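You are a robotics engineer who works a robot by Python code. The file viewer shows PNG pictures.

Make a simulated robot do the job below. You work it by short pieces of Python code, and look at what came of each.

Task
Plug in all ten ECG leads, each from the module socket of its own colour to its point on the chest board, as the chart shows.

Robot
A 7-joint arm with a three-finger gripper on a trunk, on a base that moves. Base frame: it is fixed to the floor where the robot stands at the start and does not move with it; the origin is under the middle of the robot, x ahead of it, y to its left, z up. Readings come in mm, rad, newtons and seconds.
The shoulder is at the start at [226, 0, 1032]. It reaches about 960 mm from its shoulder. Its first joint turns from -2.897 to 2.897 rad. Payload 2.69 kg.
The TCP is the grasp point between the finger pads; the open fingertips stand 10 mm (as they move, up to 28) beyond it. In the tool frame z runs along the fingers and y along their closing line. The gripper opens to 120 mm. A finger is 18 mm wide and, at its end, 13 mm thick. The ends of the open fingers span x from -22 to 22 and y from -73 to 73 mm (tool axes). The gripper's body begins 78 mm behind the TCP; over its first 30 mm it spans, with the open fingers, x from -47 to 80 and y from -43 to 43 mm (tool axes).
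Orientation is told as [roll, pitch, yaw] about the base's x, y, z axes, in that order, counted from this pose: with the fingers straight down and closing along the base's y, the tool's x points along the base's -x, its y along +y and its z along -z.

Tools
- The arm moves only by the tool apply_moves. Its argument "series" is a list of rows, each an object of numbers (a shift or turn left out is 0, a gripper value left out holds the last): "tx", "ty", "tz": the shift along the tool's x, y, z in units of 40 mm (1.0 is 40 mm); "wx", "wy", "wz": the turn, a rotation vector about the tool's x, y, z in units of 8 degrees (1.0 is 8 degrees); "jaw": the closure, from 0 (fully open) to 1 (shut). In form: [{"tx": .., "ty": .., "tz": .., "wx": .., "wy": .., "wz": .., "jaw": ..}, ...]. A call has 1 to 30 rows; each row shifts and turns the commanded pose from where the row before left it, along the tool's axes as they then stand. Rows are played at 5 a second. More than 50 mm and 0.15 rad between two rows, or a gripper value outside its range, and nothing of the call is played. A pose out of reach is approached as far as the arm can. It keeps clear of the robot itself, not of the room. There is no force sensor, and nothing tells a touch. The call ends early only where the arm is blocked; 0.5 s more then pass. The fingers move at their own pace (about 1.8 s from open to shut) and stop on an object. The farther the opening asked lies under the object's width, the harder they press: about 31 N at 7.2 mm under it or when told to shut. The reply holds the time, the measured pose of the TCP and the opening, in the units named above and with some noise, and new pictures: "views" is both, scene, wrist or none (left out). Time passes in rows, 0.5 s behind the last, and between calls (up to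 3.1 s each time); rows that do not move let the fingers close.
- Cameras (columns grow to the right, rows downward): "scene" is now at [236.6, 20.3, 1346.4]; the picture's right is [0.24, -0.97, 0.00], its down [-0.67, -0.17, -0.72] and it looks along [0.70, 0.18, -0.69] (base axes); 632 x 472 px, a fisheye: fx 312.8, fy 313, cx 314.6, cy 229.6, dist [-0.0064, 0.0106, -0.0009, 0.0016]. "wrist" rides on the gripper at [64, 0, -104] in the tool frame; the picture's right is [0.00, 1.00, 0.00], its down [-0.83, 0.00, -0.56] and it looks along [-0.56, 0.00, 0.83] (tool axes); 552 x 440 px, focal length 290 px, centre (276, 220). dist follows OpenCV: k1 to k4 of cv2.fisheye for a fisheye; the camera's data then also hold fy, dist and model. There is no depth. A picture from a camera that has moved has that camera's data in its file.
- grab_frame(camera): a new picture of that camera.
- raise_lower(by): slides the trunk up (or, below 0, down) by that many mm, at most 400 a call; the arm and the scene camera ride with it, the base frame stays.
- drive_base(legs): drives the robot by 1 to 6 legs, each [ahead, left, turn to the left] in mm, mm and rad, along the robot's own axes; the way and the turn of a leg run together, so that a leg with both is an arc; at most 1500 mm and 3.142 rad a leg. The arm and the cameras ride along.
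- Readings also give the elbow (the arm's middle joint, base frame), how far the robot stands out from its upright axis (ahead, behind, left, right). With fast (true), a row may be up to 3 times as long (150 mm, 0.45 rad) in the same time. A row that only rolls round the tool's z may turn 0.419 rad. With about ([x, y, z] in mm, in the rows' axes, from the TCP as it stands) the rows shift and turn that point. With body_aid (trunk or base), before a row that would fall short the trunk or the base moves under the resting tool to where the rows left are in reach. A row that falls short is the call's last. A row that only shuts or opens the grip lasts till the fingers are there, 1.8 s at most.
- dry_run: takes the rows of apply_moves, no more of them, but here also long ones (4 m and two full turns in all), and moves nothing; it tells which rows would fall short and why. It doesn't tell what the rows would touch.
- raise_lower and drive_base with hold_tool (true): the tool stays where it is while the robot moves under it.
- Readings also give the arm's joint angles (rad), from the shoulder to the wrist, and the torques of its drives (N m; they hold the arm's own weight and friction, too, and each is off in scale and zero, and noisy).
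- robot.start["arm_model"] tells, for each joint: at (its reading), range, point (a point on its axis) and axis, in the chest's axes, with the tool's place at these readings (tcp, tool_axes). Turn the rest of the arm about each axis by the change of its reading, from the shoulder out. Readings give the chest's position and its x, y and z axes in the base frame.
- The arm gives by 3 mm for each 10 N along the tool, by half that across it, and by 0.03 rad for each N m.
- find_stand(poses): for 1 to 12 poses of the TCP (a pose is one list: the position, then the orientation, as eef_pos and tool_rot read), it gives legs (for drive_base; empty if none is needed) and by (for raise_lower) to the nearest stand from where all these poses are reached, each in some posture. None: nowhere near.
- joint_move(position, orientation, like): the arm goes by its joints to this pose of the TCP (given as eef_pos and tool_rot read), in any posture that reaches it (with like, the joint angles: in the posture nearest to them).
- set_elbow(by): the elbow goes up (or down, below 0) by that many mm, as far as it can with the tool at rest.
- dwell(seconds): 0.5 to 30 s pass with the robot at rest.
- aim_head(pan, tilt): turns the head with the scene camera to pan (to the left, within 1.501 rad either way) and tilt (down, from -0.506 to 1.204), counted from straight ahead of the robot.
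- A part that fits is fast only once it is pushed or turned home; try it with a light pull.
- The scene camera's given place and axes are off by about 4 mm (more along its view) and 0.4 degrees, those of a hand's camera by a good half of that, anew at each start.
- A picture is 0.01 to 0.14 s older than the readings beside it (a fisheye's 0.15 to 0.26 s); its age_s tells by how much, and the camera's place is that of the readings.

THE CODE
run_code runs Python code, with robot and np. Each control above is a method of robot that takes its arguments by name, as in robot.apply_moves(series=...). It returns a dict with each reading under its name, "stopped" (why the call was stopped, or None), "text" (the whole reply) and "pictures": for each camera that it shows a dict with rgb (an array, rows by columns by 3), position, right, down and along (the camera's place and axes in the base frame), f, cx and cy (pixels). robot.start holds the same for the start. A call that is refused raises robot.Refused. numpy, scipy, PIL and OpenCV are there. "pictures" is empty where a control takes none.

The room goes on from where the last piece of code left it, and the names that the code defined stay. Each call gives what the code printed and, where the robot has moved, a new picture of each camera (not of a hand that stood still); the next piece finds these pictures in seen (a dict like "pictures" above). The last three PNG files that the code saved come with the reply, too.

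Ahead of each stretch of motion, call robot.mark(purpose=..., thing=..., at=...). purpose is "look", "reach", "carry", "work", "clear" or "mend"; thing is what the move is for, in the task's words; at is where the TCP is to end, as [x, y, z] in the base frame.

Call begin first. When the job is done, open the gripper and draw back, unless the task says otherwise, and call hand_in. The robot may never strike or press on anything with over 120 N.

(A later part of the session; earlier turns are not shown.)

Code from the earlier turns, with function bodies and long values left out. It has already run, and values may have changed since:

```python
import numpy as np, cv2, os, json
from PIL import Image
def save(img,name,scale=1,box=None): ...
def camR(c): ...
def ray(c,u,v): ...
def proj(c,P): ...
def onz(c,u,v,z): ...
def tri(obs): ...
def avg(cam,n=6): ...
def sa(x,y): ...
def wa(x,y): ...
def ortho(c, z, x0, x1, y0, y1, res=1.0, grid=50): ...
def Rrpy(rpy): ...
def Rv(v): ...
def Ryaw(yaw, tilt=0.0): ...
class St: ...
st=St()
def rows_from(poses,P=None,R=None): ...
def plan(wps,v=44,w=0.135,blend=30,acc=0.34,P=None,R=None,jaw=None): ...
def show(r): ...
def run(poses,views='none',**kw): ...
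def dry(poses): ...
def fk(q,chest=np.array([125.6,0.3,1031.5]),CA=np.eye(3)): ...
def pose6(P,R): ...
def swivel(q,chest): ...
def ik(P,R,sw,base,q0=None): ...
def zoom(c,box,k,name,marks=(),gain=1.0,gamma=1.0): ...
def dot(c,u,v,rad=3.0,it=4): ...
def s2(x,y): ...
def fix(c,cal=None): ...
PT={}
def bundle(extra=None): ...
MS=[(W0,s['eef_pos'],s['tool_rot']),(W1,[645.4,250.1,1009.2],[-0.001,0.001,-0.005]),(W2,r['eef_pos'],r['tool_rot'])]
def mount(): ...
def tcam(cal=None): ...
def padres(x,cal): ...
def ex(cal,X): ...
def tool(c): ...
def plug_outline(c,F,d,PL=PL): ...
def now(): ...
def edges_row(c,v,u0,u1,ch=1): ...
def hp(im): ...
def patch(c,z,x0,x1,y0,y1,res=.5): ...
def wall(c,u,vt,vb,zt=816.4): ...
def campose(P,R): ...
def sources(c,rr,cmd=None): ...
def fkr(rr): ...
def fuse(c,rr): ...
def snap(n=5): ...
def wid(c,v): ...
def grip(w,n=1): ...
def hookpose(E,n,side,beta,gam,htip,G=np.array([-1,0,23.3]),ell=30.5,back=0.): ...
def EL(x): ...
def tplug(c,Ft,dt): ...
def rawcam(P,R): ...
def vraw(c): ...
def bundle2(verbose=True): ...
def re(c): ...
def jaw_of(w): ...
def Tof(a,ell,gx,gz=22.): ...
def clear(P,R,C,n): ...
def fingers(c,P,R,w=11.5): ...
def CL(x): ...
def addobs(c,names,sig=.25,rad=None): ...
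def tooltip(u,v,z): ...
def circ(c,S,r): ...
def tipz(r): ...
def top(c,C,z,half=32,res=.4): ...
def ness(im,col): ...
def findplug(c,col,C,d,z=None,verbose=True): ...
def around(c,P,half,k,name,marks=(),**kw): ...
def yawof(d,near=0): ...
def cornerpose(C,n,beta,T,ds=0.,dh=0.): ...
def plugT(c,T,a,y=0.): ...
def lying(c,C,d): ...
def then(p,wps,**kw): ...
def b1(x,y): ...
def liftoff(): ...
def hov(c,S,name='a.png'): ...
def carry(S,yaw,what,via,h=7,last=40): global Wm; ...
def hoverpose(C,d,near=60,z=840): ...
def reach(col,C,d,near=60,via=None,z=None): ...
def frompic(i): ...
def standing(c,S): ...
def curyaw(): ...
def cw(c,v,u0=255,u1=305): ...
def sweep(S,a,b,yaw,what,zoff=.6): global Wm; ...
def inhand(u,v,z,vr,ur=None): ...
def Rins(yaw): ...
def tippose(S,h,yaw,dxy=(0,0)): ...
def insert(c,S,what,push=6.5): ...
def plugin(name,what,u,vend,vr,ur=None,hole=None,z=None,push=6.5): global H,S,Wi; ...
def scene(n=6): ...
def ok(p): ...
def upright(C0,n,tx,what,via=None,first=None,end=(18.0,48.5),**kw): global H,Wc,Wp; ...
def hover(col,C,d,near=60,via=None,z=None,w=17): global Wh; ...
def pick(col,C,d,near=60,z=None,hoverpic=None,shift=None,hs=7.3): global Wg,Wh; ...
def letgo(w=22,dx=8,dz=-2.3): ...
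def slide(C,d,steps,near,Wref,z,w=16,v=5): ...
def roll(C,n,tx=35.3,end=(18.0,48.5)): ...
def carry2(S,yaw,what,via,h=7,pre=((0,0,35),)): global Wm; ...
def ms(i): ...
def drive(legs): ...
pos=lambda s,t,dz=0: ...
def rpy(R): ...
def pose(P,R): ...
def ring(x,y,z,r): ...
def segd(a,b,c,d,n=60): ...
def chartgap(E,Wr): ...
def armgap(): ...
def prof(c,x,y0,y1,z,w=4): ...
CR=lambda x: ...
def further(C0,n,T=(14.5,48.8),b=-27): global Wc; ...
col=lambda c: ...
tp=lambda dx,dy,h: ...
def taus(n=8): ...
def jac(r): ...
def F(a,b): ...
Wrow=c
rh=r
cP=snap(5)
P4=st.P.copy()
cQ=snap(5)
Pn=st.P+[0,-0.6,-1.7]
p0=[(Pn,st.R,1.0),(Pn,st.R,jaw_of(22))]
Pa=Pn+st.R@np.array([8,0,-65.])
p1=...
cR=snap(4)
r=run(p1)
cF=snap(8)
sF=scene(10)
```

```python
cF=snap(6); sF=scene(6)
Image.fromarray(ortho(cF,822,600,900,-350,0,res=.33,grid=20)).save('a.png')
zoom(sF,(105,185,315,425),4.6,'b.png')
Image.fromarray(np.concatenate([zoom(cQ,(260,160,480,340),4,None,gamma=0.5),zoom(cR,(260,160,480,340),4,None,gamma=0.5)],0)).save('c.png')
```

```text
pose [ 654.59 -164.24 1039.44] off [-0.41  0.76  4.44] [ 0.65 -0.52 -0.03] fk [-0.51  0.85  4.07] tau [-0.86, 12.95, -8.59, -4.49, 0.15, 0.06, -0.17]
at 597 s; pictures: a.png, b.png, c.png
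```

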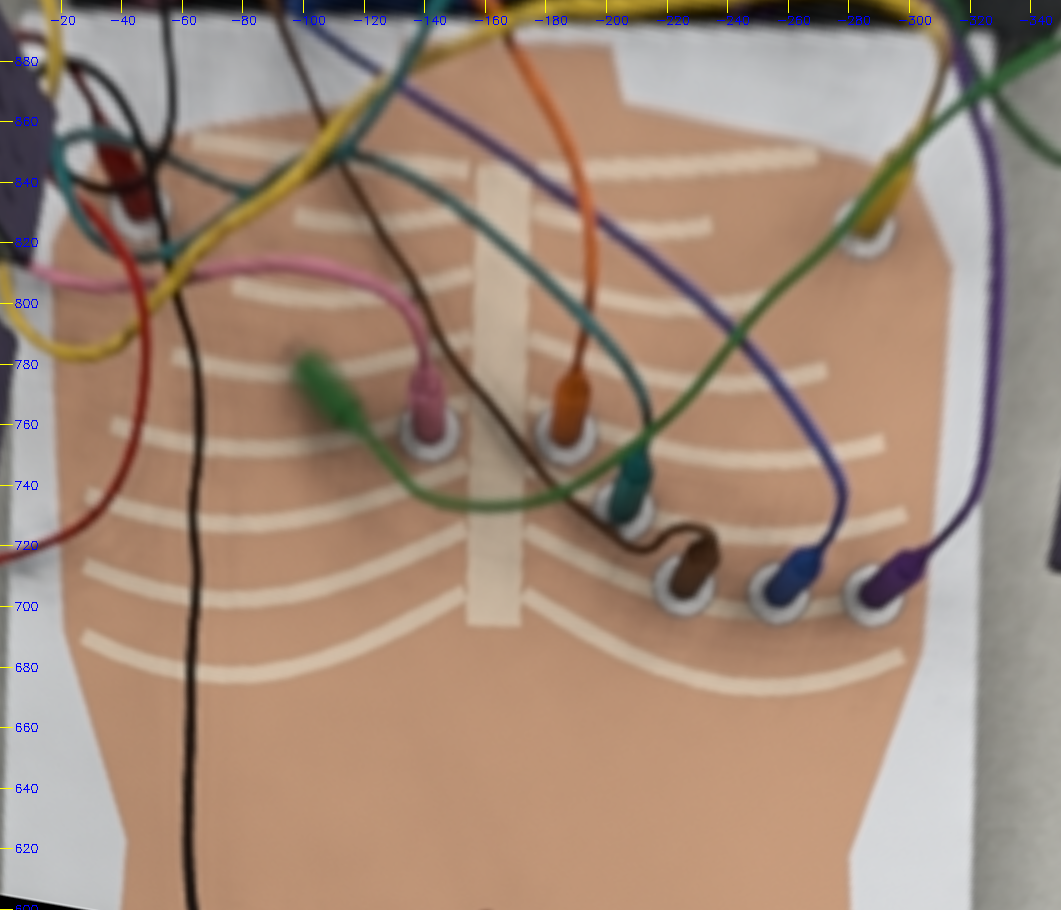

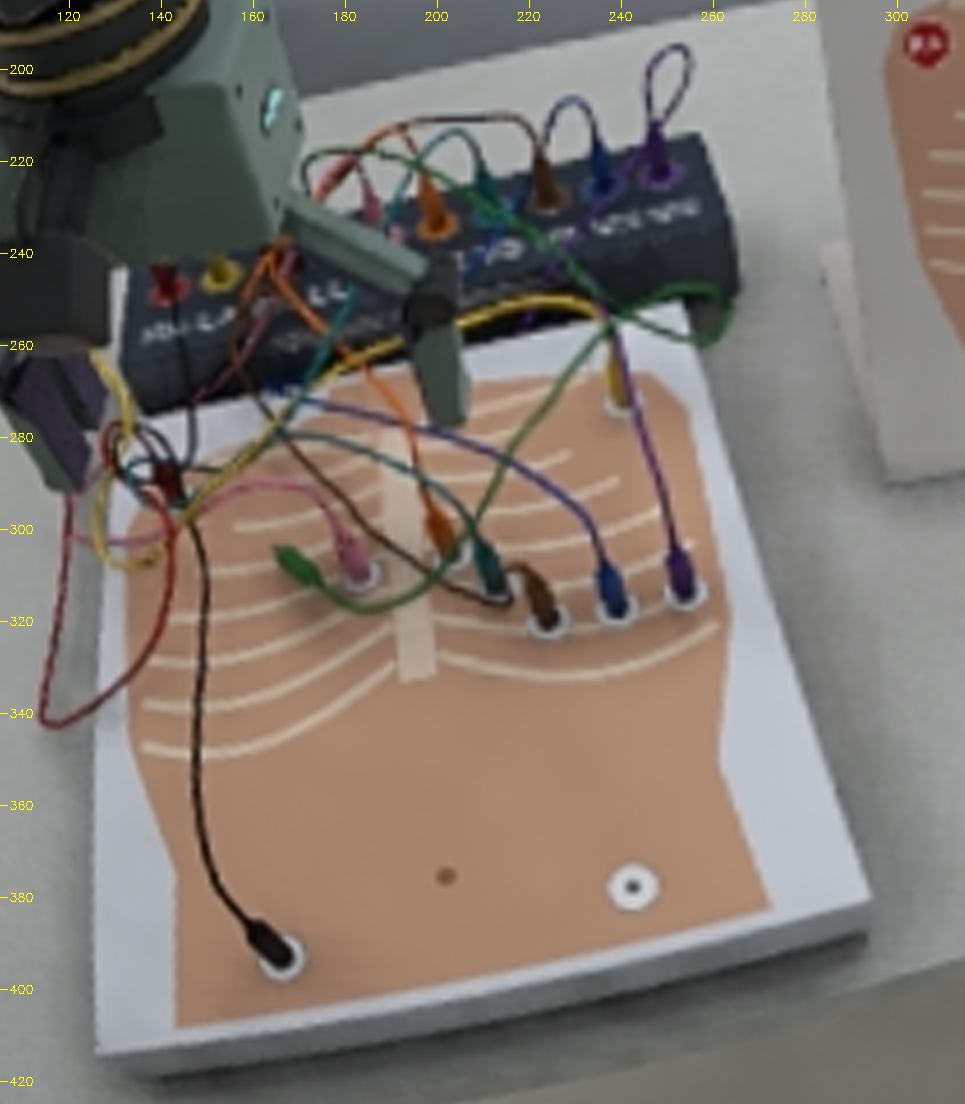

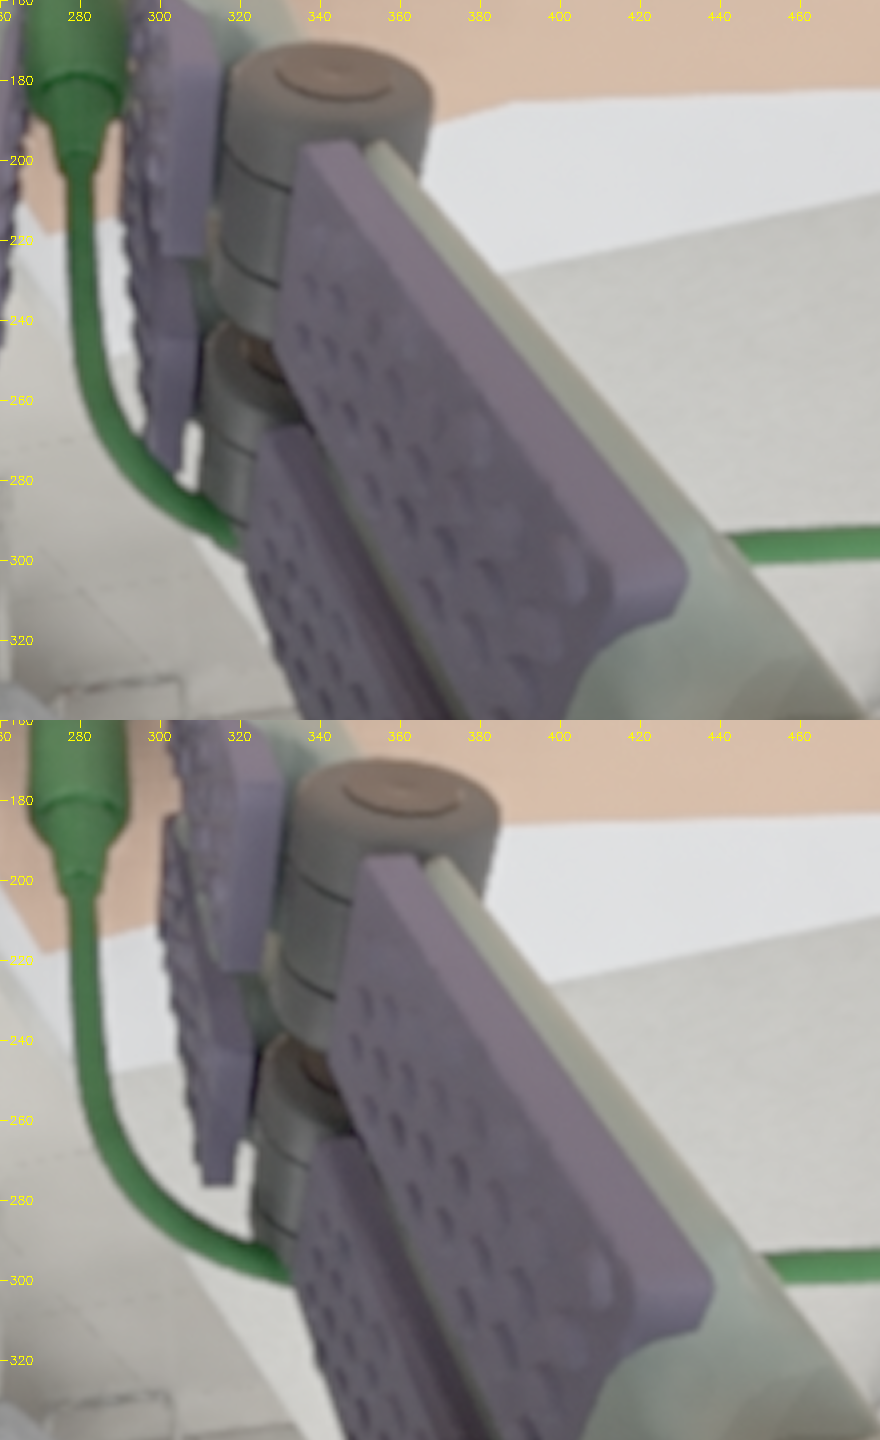

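```python
ims=[]
for k in range(4):
    cF=snap(3); ims.append(ortho(cF,822,700,860,-200,-20,res=.4,grid=20))
Image.fromarray(np.concatenate([np.concatenate(ims[:2],1),np.concatenate(ims[2:],1)],0)).save('a.png')
```

```text
pose [ 654.59 -164.25 1039.44] off [-0.41  0.75  4.44] [ 0.65 -0.52 -0.03] fk [-0.51  0.85  4.07] tau [-0.86, 12.95, -8.59, -4.49, 0.15, 0.06, -0.17]
pose [ 654.59 -164.24 1039.44] off [-0.41  0.76  4.44] [ 0.65 -0.52 -0.03] fk [-0.51  0.85  4.07] tau [-0.86, 12.95, -8.59, -4.49, 0.15, 0.06, -0.17]
pose [ 654.59 -164.24 1039.44] off [-0.41  0.76  4.44] [ 0.65 -0.52 -0.03] fk [-0.51  0.85  4.07] tau [-0.86, 12.95, -8.59, -4.49, 0.15, 0.06, -0.17]
pose [ 654.59 -164.25 1039.44] off [-0.41  0.75  4.44] [ 0.65 -0.52 -0.03] fk [-0.51  0.85  4.07] tau [-0.86, 12.95, -8.59, -4.49, 0.15, 0.06, -0.17]
at 602 s; pictures: a.png
```

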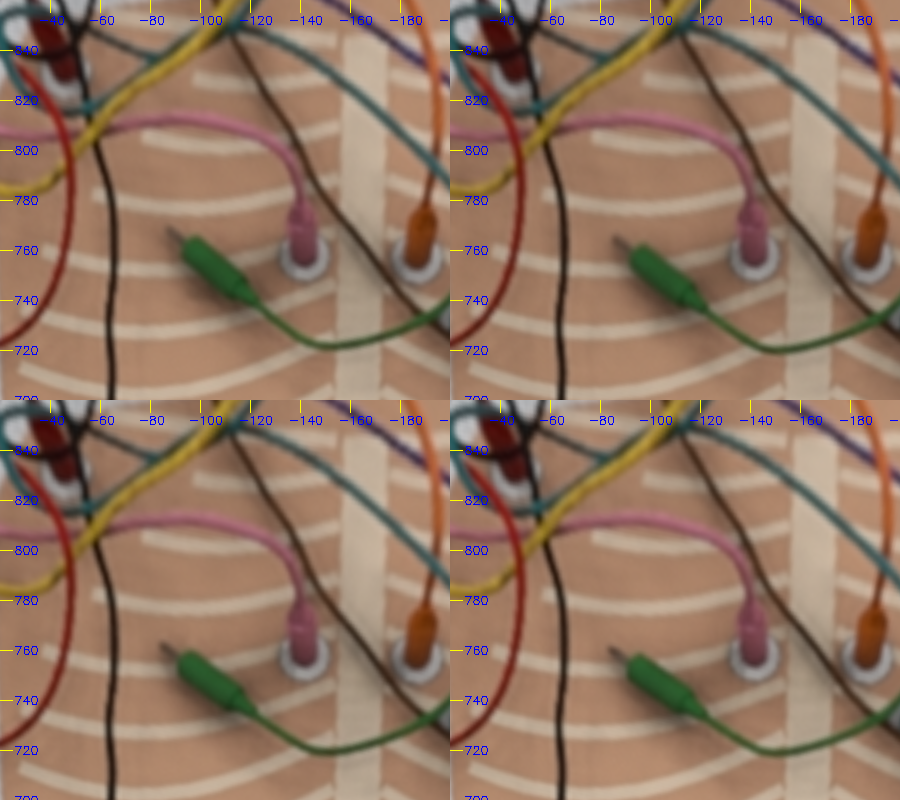

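```python
C=np.array([746,-102.]); d=np.array([.55,.83,0])
for k in range(5):
    cF=snap(3); C,d=findplug(cF,'green',C,d,822.)
sF=scene(6); cF=snap(6)
print(findplug(sF,'green',C,d,822.))
Image.fromarray(ortho(cF,822,640,1000,-420,0,res=.36,grid=20)).save('a.png')
zoom(sF,(130,190,280,340),7,'b.png')
zoom(cF,(140,130,370,370),4.5,'c.png',gamma=.8);
```

```text
pose [ 654.59 -164.24 1039.44] off [-0.41  0.76  4.44] [ 0.65 -0.52 -0.03] fk [-0.51  0.85  4.07] tau [-0.86, 12.95, -8.59, -4.49, 0.15, 0.06, -0.17]
Traceback (most recent call last):
  File "code226", line 3, in <module>
    cF=snap(3); C,d=findplug(cF,'green',C,d,822.)
                    ~~~~~~~~^^^^^^^^^^^^^^^^^^^^^
  File "code45", line 29, in findplug
    o=least_squares(lambda q:(model(q)[0]-Nn)[W],p1,x_scale=[1,1,.05],loss='soft_l1',f_scale=.3); p1=o.x
ValueError: Residuals are not finite in the initial point.
at 605 s; pictures: none, as the robot has not moved
```

```python
_ness=ness
def ness(im,col):
    if col=='greenb':
        g=(im[...,1]-im[...,0]); lo=np.median(g); return np.clip(g-lo,0,None)/80.
    return _ness(im,col)
cF=snap(3); im,X,Y=top(cF,np.array([746,-102.,822]),822.); Image.fromarray(np.clip(im,0,255).astype(np.uint8)).resize((640,640)).save('a.png')
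C=np.array([746,-102.]); d=np.array([.55,.83,0])
for k in range(3):
    cF=snap(3); C,d=findplug(cF,'greenb',C,d,822.)
sF=scene(6); cF=snap(6)
print(findplug(sF,'greenb',C,d,822.))
Image.fromarray(ortho(cF,822,640,1000,-420,0,res=.36,grid=20)).save('a.png')
zoom(sF,(130,190,280,340),7,'b.png')
zoom(cF,(140,130,370,370),4.5,'c.png',gamma=.8);
```

```text
pose [ 654.59 -164.24 1039.44] off [-0.41  0.76  4.44] [ 0.65 -0.52 -0.03] fk [-0.51  0.85  4.07] tau [-0.86, 12.95, -8.59, -4.49, 0.15, 0.06, -0.17]
pose [ 654.59 -164.25 1039.44] off [-0.41  0.75  4.44] [ 0.65 -0.52 -0.03] fk [-0.51  0.85  4.07] tau [-0.86, 12.95, -8.59, -4.49, 0.15, 0.06, -0.17]
Traceback (most recent call last):
  File "code227", line 9, in <module>
    cF=snap(3); C,d=findplug(cF,'greenb',C,d,822.)
                    ~~~~~~~~^^^^^^^^^^^^^^^^^^^^^^
  File "code45", line 29, in findplug
    o=least_squares(lambda q:(model(q)[0]-Nn)[W],p1,x_scale=[1,1,.05],loss='soft_l1',f_scale=.3); p1=o.x
ValueError: Residuals are not finite in the initial point.
at 609 s; pictures: a.png
```

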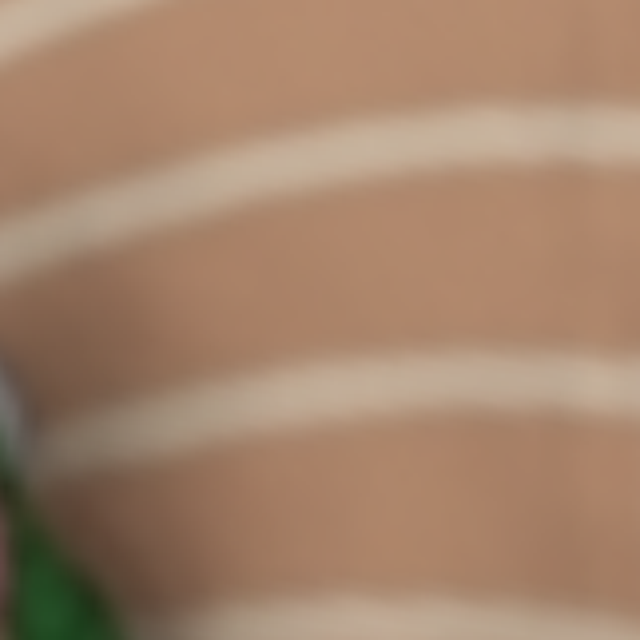

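```python
cF=snap(4); sF=scene(4); cF2=snap(4)
Image.fromarray(ortho(cF2,822,640,1000,-420,0,res=.36,grid=20)).save('a.png')
zoom(sF,(130,190,280,340),7,'b.png')
Image.fromarray(np.concatenate([zoom(cF,(260,150,360,240),6,None,gamma=.8),zoom(cF2,(260,150,360,240),6,None,gamma=.8)],1)).save('c.png')
```

```text
pose [ 654.59 -164.24 1039.44] off [-0.41  0.76  4.44] [ 0.65 -0.52 -0.03] fk [-0.51  0.85  4.07] tau [-0.86, 12.95, -8.59, -4.49, 0.15, 0.06, -0.17]
pose [ 654.59 -164.24 1039.44] off [-0.41  0.76  4.44] [ 0.65 -0.52 -0.03] fk [-0.51  0.85  4.07] tau [-0.86, 12.95, -8.59, -4.49, 0.15, 0.06, -0.17]
at 613 s; pictures: a.png, b.png, c.png
```

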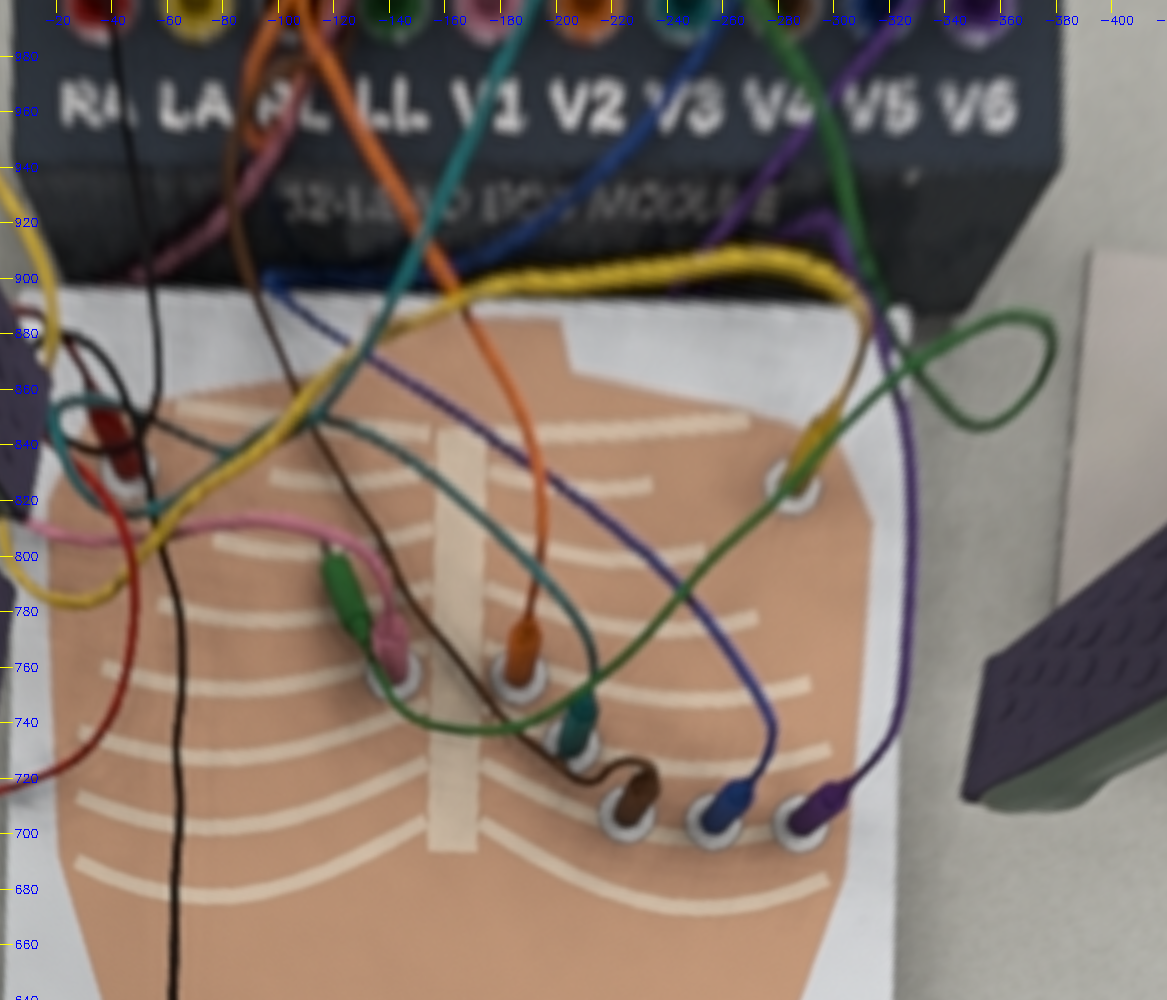

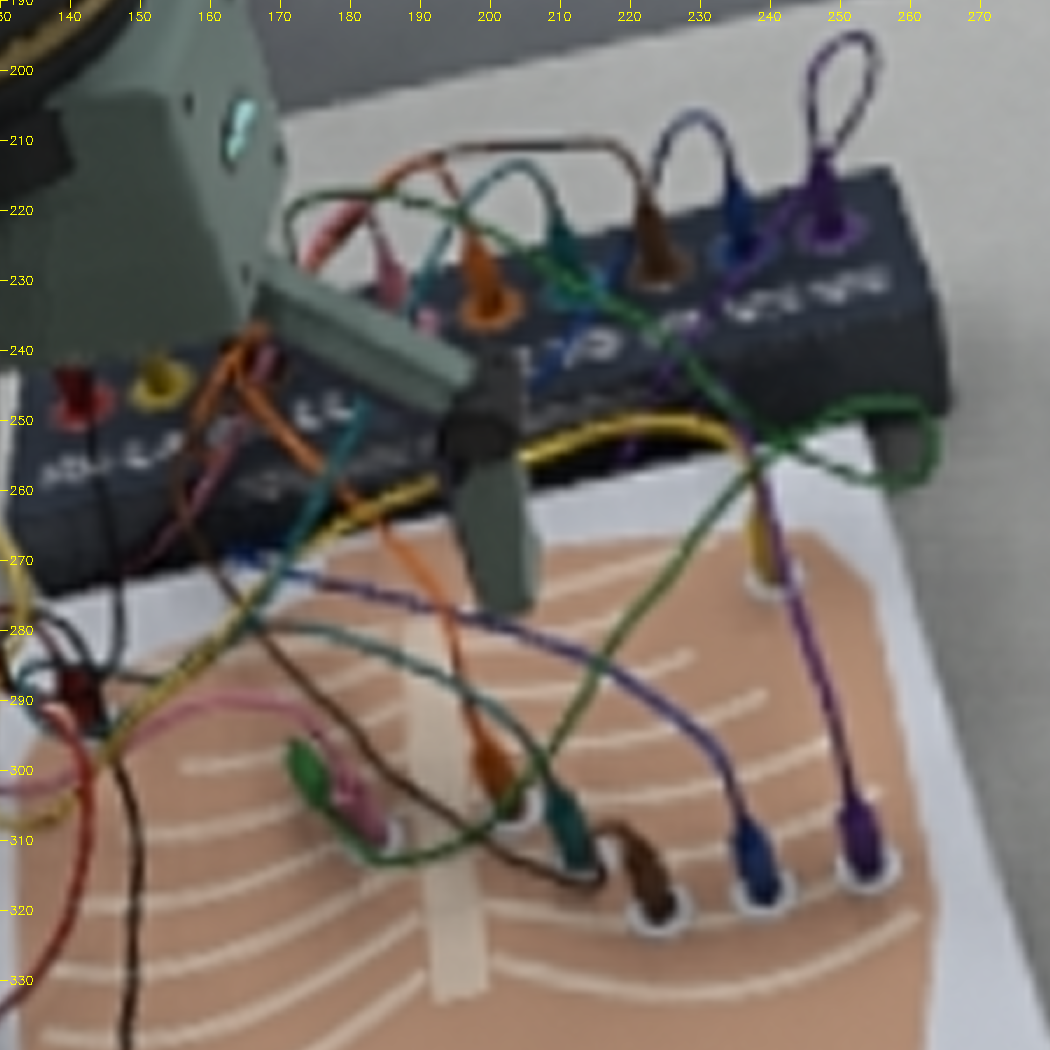

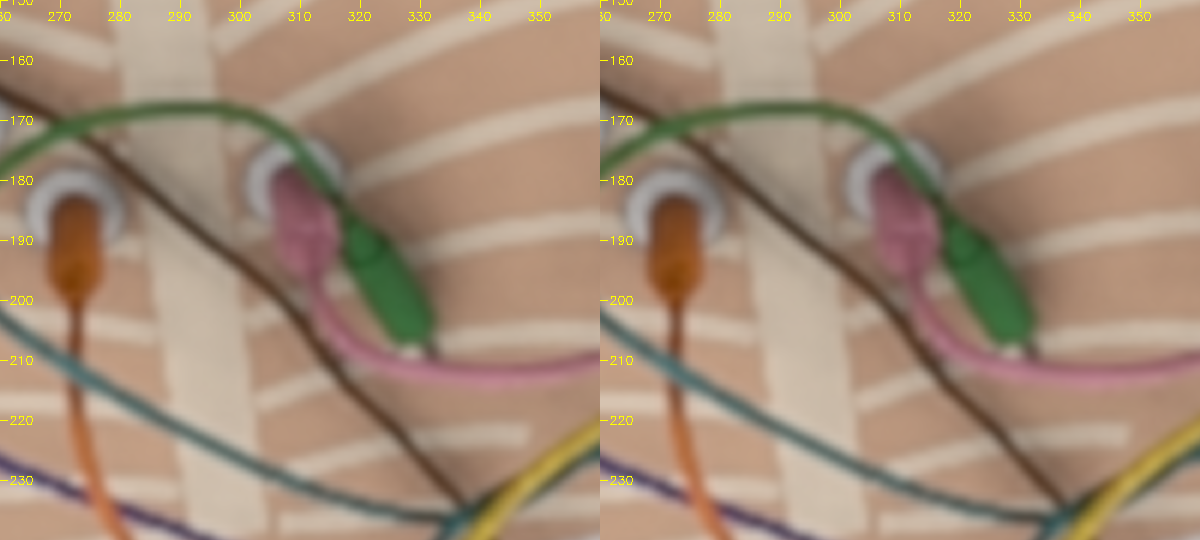

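```python
cF=snap(6); sF=scene(8)
Cg,dg=findplug(cF,'green',np.array([787,-123.]),np.array([.92,.38,0]),822.)
print(findplug(sF,'green',Cg,dg,822.))
print(cF['position'],sF['position'])
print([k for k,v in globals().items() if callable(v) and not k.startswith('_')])
zoom(cF,(240,150,420,260),6.5,'a.png',gamma=.8,marks=lying(cF,Cg,dg))
zoom(sF,(135,275,225,330),13,'b.png',marks=lying(sF,Cg,dg));
```

```text
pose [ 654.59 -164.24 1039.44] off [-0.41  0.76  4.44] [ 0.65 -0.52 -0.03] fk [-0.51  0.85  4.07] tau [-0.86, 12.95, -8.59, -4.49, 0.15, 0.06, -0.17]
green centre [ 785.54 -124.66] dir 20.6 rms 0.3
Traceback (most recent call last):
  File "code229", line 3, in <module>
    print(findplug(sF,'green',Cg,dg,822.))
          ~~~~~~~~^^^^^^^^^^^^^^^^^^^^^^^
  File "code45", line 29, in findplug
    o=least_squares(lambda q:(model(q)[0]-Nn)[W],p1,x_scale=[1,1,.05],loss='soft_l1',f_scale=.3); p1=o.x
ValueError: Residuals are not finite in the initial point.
at 618 s; pictures: none, as the robot has not moved
```

```python
print(cF['position'],sF['position'])
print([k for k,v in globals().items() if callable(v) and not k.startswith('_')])
zoom(cF,(240,150,420,260),6.5,'a.png',gamma=.8,marks=lying(cF,Cg,dg))
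zoom(sF,(135,275,225,330),13,'b.png',marks=lying(sF,Cg,dg));
```

```text
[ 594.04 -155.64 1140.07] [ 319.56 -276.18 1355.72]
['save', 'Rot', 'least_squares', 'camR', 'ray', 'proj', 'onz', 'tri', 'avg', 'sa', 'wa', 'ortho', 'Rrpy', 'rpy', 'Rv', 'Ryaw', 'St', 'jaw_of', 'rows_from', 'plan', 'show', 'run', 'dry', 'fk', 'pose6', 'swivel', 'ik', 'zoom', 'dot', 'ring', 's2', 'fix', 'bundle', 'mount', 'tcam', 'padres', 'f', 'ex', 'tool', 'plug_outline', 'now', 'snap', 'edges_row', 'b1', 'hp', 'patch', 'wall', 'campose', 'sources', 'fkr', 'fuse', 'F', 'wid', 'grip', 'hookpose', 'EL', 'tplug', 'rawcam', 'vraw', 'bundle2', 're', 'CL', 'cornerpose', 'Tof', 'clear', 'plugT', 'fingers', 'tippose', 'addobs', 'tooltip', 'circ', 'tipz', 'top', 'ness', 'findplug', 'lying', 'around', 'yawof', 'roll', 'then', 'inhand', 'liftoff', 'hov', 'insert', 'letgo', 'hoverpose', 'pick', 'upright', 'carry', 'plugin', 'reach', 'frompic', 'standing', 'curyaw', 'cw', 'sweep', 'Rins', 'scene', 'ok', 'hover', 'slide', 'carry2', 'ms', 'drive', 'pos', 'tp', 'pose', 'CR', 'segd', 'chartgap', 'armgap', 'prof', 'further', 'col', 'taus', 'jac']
at 618 s; pictures: a.png, b.png
```

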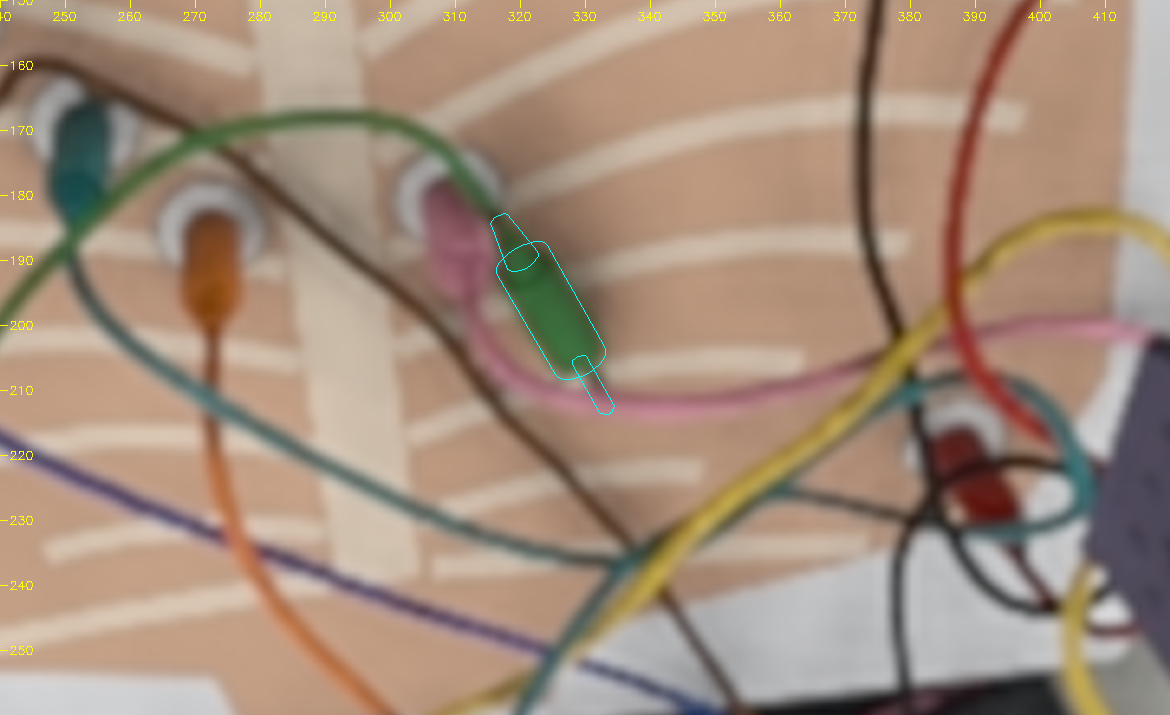

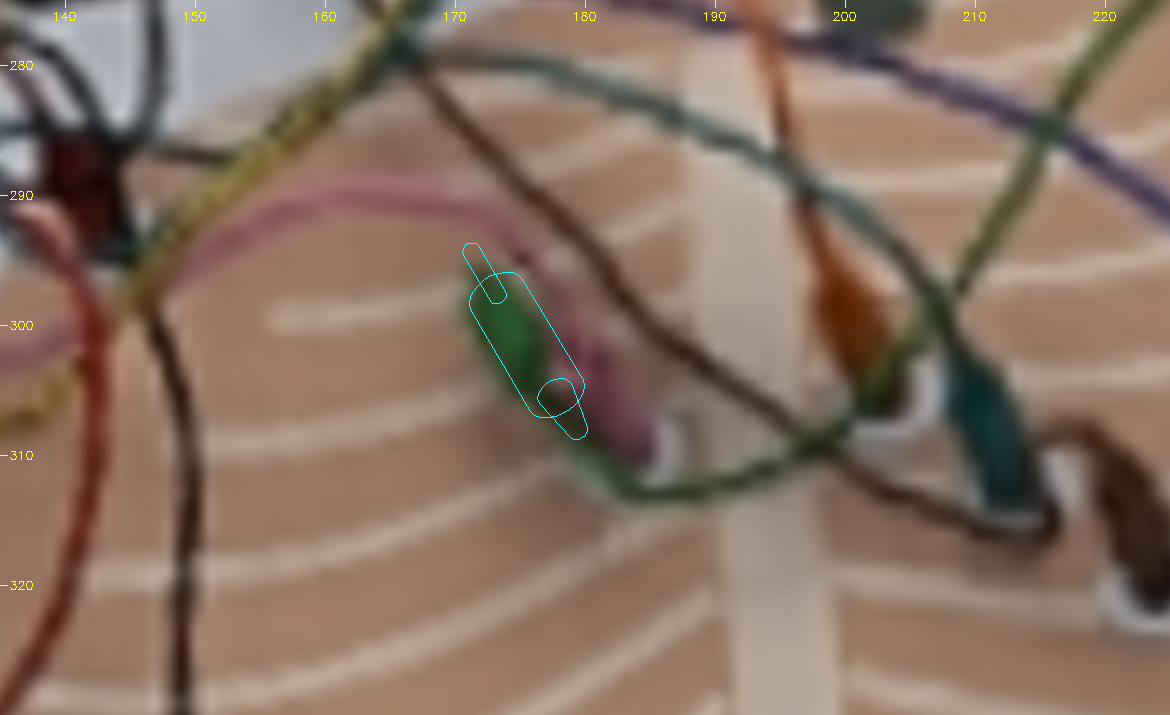

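```python
def camof(i):
    c_,p_,r_=MS[i]
    rr=[l[2] for l in st.log if np.linalg.norm(np.array(l[2]['eef_pos'])-p_)<.01]
    if rr:
        P,R=fuse(c_,rr[-1]); d=campose(P,R); d['rgb']=c_['rgb']; return d
    d=campose(np.array(p_),Rrpy(r_)); d['rgb']=c_['rgb']; return d
for i in range(172,len(MS)): print(i,MS[i][1],end='; ')
def epi(ca,uv,cb,zs=range(820,921,10)):
    return [proj(cb,onz(ca,*uv,z)) for z in zs]
pinkuv=[(312,200),(318,209),(330,211.7),(345,212),(360,210),(375,205.5)]
mk=[]
for uv in pinkuv:
    e_=epi(cF,uv,Wrow); mk+= [np.array(e_)]+[e_[0],e_[5],e_[10]]
zoom(Wrow,(0,120,130,230),9,'a.png',marks=mk)
mk=[]
for uv in pinkuv:
    e_=epi(cF,uv,sF); mk+= [np.array(e_)]+[e_[0],e_[5],e_[10]]
for uv in [(328,207),(320,189),(313,179),(305,171),(290,168),(270,171),(251,187)]:
    e_=epi(cF,uv,sF); mk+= [np.array(e_)]+[e_[0],e_[5],e_[10]]
mk+=[circ(sF,PT['V1'],10.5),circ(sF,PT['V2'],10.5),circ(sF,PT['V3'],10.5)]
zoom(sF,(135,275,225,330),13,'b.png',marks=mk);
```

```text
172 [971.6, -144.0, 881.7]; 173 [974.3, -143.1, 881.2]; 174 [947.5, -273.3, 1014.4]; 175 [1119.2, -274.9, 1014.7]; 176 [1121.3, -456.1, 843.2]; 177 [1123.2, -457.9, 809.3]; 178 [871.1, -336.0, 1003.2]; 179 [664.4, -334.9, 1002.3]; 180 [654.2, -349.7, 824.5]; 181 [655.7, -362.7, 819.6]; 182 [571.0, -232.3, 877.9]; 183 [570.8, -234.2, 855.5]; 184 [568.1, -235.3, 872.6]; 185 [568.7, -233.8, 854.4]; 186 [568.7, -234.0, 854.4]; 187 [568.9, -233.7, 854.6]; 188 [654.1, -164.5, 1040.0]; 189 [654.1, -164.5, 1040.0]; 190 [654.1, -164.5, 1040.0]; 191 [654.1, -164.5, 1040.0]; 192 [654.1, -164.5, 1040.0]; 193 [654.1, -164.5, 1040.0]; 194 [654.1, -164.5, 1040.0]; 195 [654.1, -164.5, 1040.0]; 196 [654.1, -164.5, 1040.0]; 197 [654.1, -164.5, 1040.0]; 198 [654.1, -164.5, 1040.0]; 199 [654.1, -164.5, 1040.0];
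at 618 s; pictures: a.png, b.png
```

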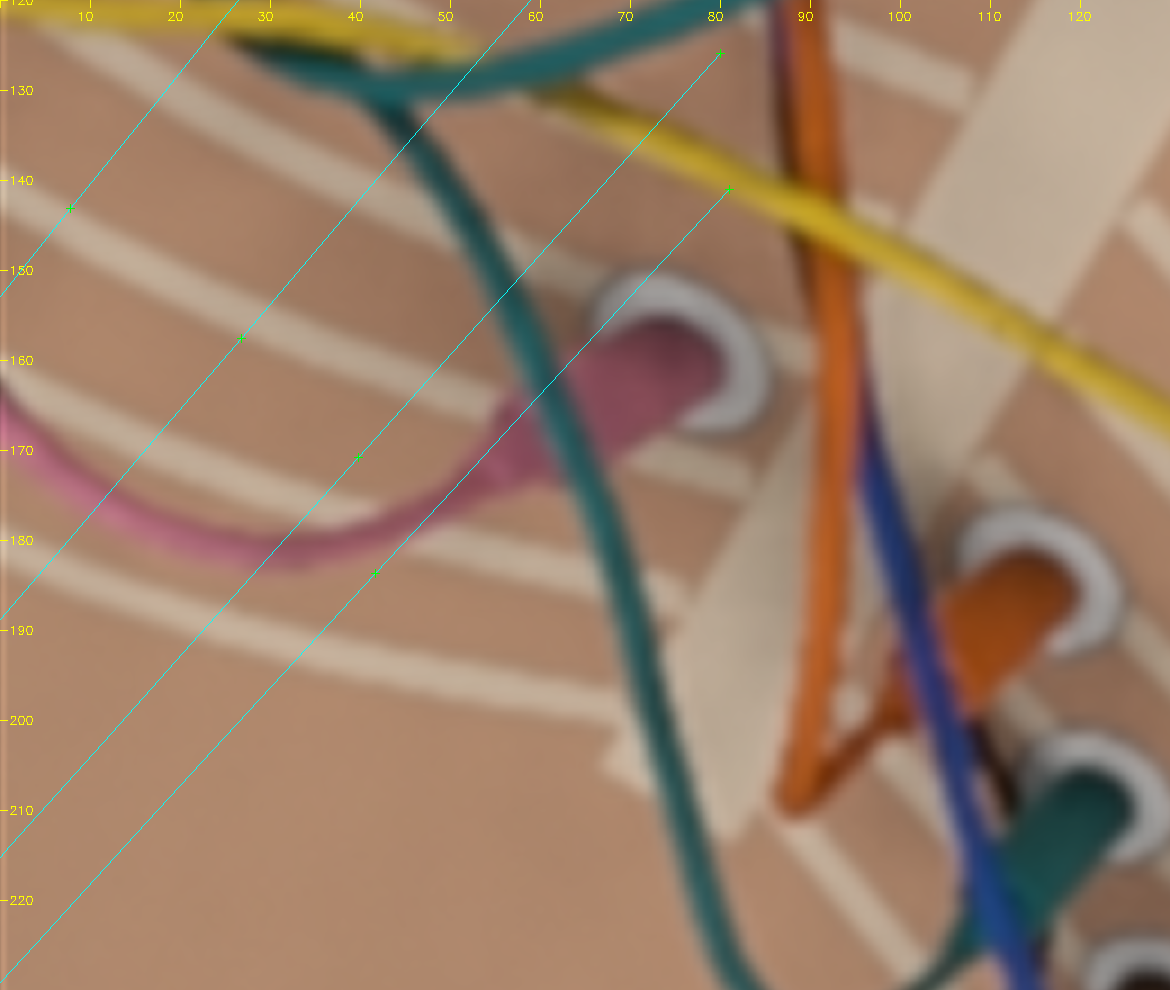

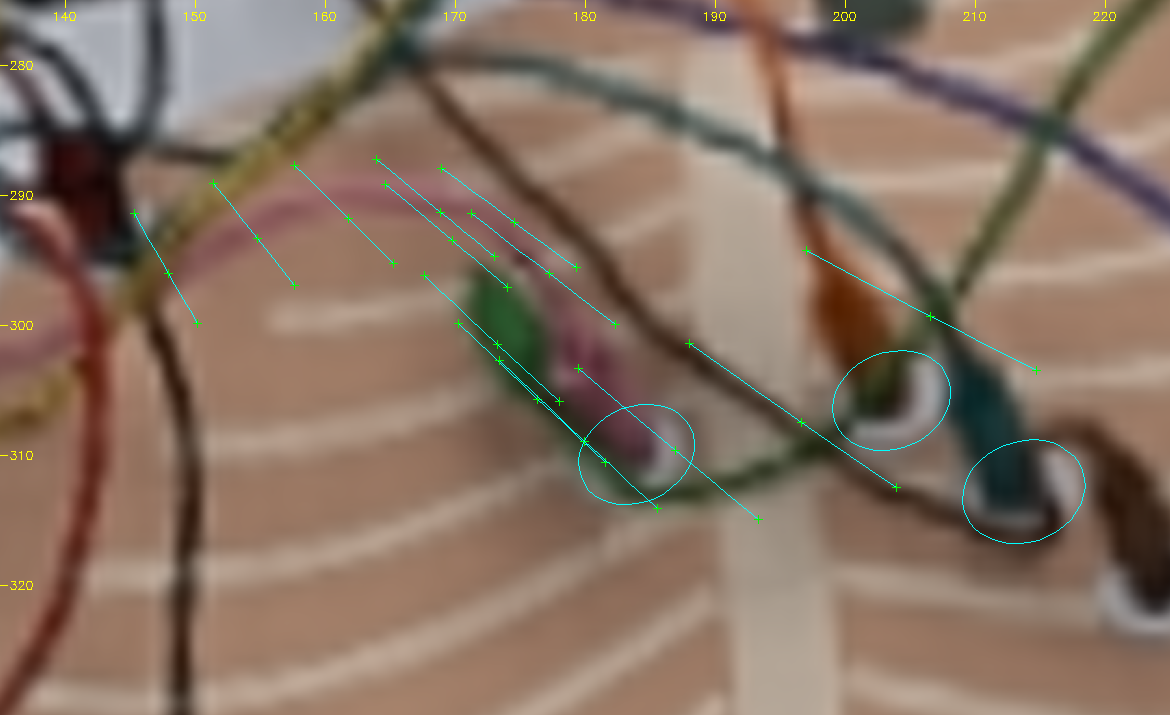

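```python
names=['red','yellow','black','green','pink','orange','teal','brown','blue','purple']
mk=[]
for n in names:
    mk+=plug_outline(cF,np.r_[PT[n][:2],842.2],[0,0,-1])[::2]
a=zoom(cF,(190,290,410,350),6,None,gamma=.6); b=zoom(cF,(190,290,410,350),6,None,gamma=.6,marks=mk)
Image.fromarray(np.concatenate([a,b],0)).save('a.png')
for uv,z in [((313,179),836),((305,171),842),((298,168.3),846),((290,168),850),((280,168.7),855),((270,171),860),((260,177.5),864),((251,187),868)]: print(uv,onz(cF,*uv,z).round(1))
```

```text
(313, 179) [ 749.6 -137.5  836. ]
(305, 171) [ 735.2 -145.6  842. ]
(298, 168.3) [ 728.7 -152.9  846. ]
(290, 168) [ 725.1 -161.4  850. ]
(280, 168.7) [ 721.7 -171.9  855. ]
(270, 171) [ 720.2 -182.3  860. ]
(260, 177.5) [ 723.9 -193.6  864. ]
(251, 187) [ 731.1 -204.6  868. ]
at 618 s; pictures: a.png
```

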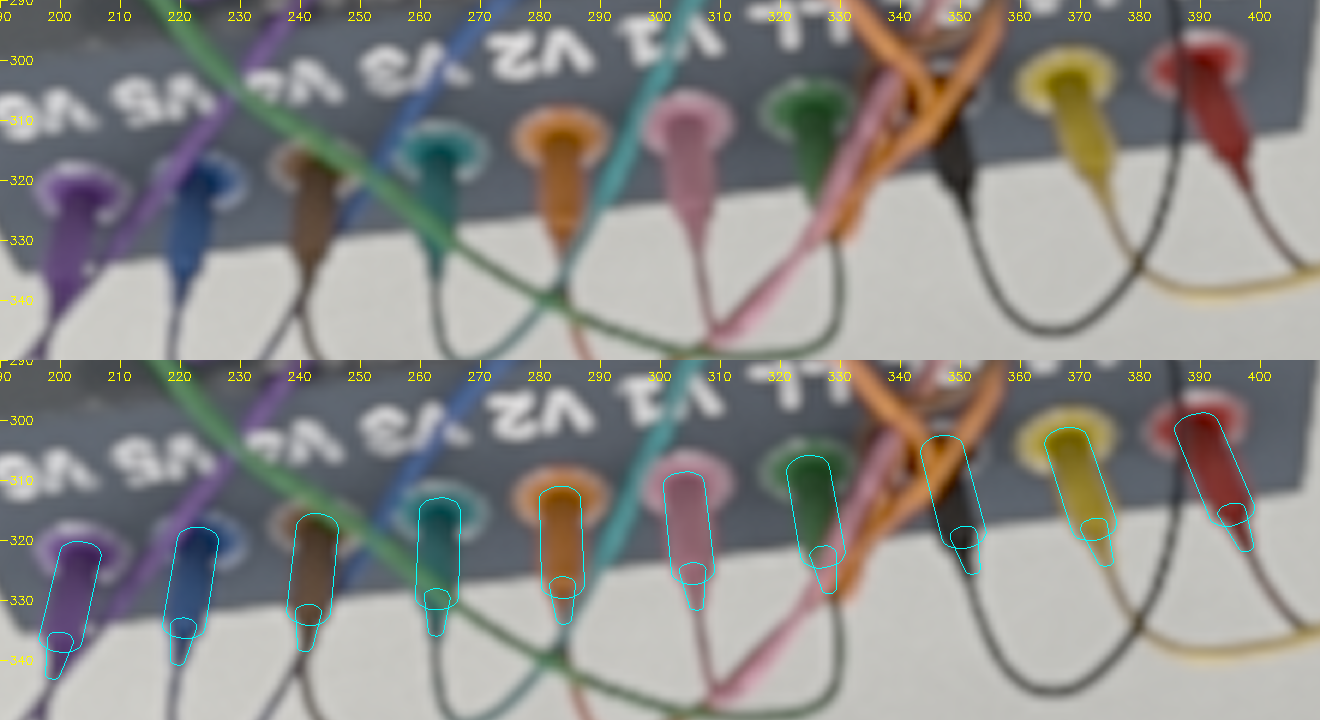

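```python
p=plan([([705,-164,985],Ryaw(-95,0),jaw_of(30)),([723,-164,945],Ryaw(-110,0),jaw_of(18)),([724,-164,918],Ryaw(-110,0),jaw_of(18))],blend=15)
print(len(p),ok(p))
robot.mark(purpose='mend',thing='green lead',at=[724.,-163.,872.])
r=run(p); cH=snap(4)
mk=[]
for uv in [(328,207),(320,189),(313,179),(305,171),(298,168.3),(290,168),(280,168.7),(270,171),(260,177.5)]:
    e_=epi(cF,uv,cH,range(820,881,10)); mk+= [np.array(e_)]+e_[::2]
zoom(cH,(200,10,400,230),5,'a.png',marks=mk,gamma=.8);
```

```text
16 True
t 625.1 eef [ 723.8 -162.4  923.1] err [-0.2  1.6  5.1] roterr(deg) [ 0.78 -0.53  0.16] w 17.4 q [-1.25  1.74  1.33  2.04 -1.82 -1.71  1.08] elb [458.3, 75.7, 1100.8] 
pose [ 723.72 -162.93  923.2 ] off [-0.28  1.07  5.2 ] [ 0.79 -0.52  0.14] fk [-0.33  1.34  5.49] tau [-0.27, 16.62, -10.13, -1.99, 0.01, 0.0, -0.13]
at 626 s; pictures: scene, wrist, a.png
```

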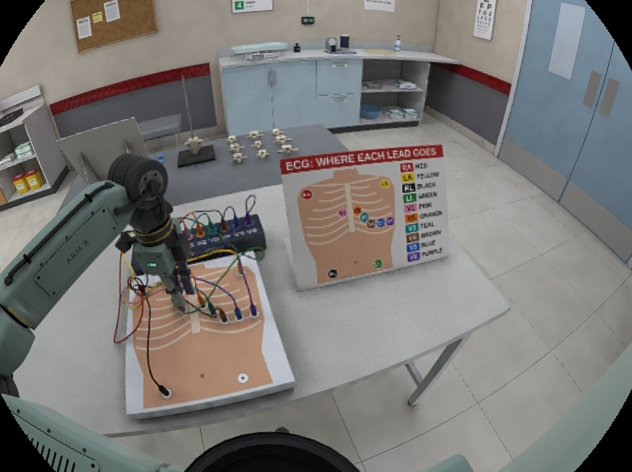

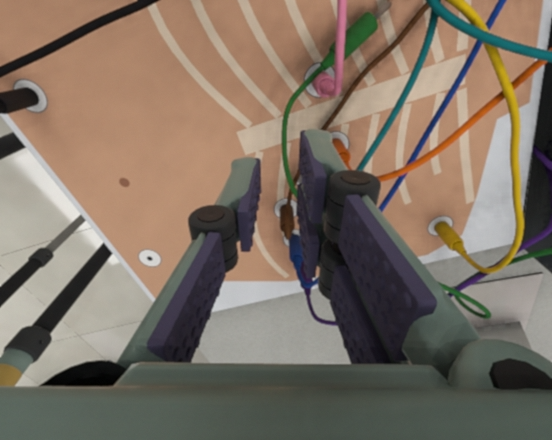

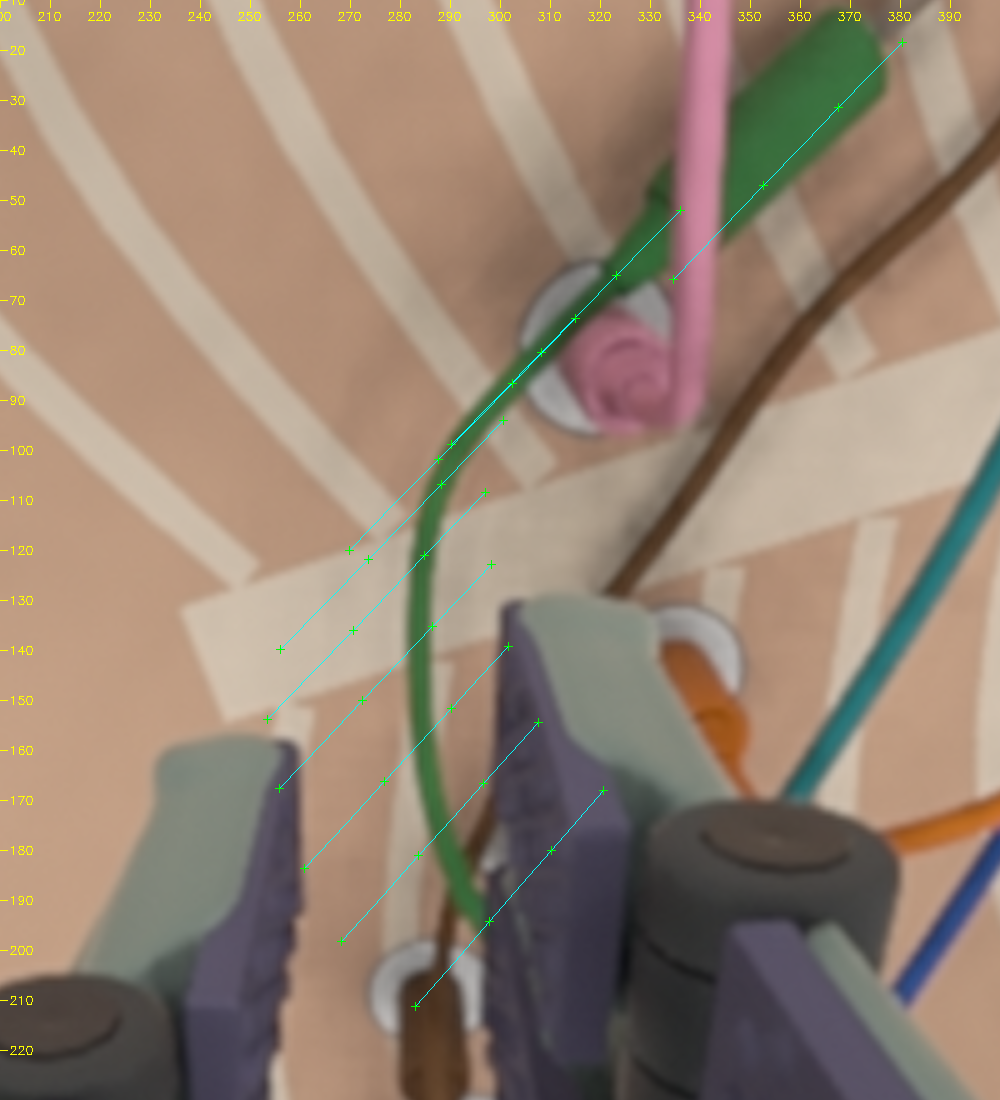

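```python
G=np.array([727.2,-163,844.3]); Rg=Ryaw(-109,0)@Rv([np.radians(-12),0,0]); off=np.array([-.3,1.1,4.8])
Pg=G-Rg@[0,0,21.]-off
p=plan([(Pg+Rg@[0,0,-24.],Rg,jaw_of(14)),(Pg,Rg)],v=16,blend=6,w=.08)
print(len(p),ok(p),Pg)
r=run(p); cG=snap(3)
zoom(cG,(200,60,400,260),5,'a.png',gamma=.7,marks=[proj(cG,G)]);
```

```text
7 True [ 723.37 -162.68  860.04]
t 630.7 eef [ 725.2 -160.1  866.8] err [1.83 2.58 6.76] roterr(deg) [ 0.75 -0.29  0.08] w 14.8 q [-1.38  1.61  1.4   2.22 -1.59 -1.51  1.05] elb [414.5, 101.7, 1049.5] 
pose [ 723.85 -160.62  866.09] off [0.48 2.06 6.05] [ 0.73 -0.34 -0.01] fk [0.28 2.4  5.84] tau [-0.78, 15.3, -10.19, -0.8, 0.31, 0.35, -0.16]
at 631 s; pictures: scene, wrist, a.png
```

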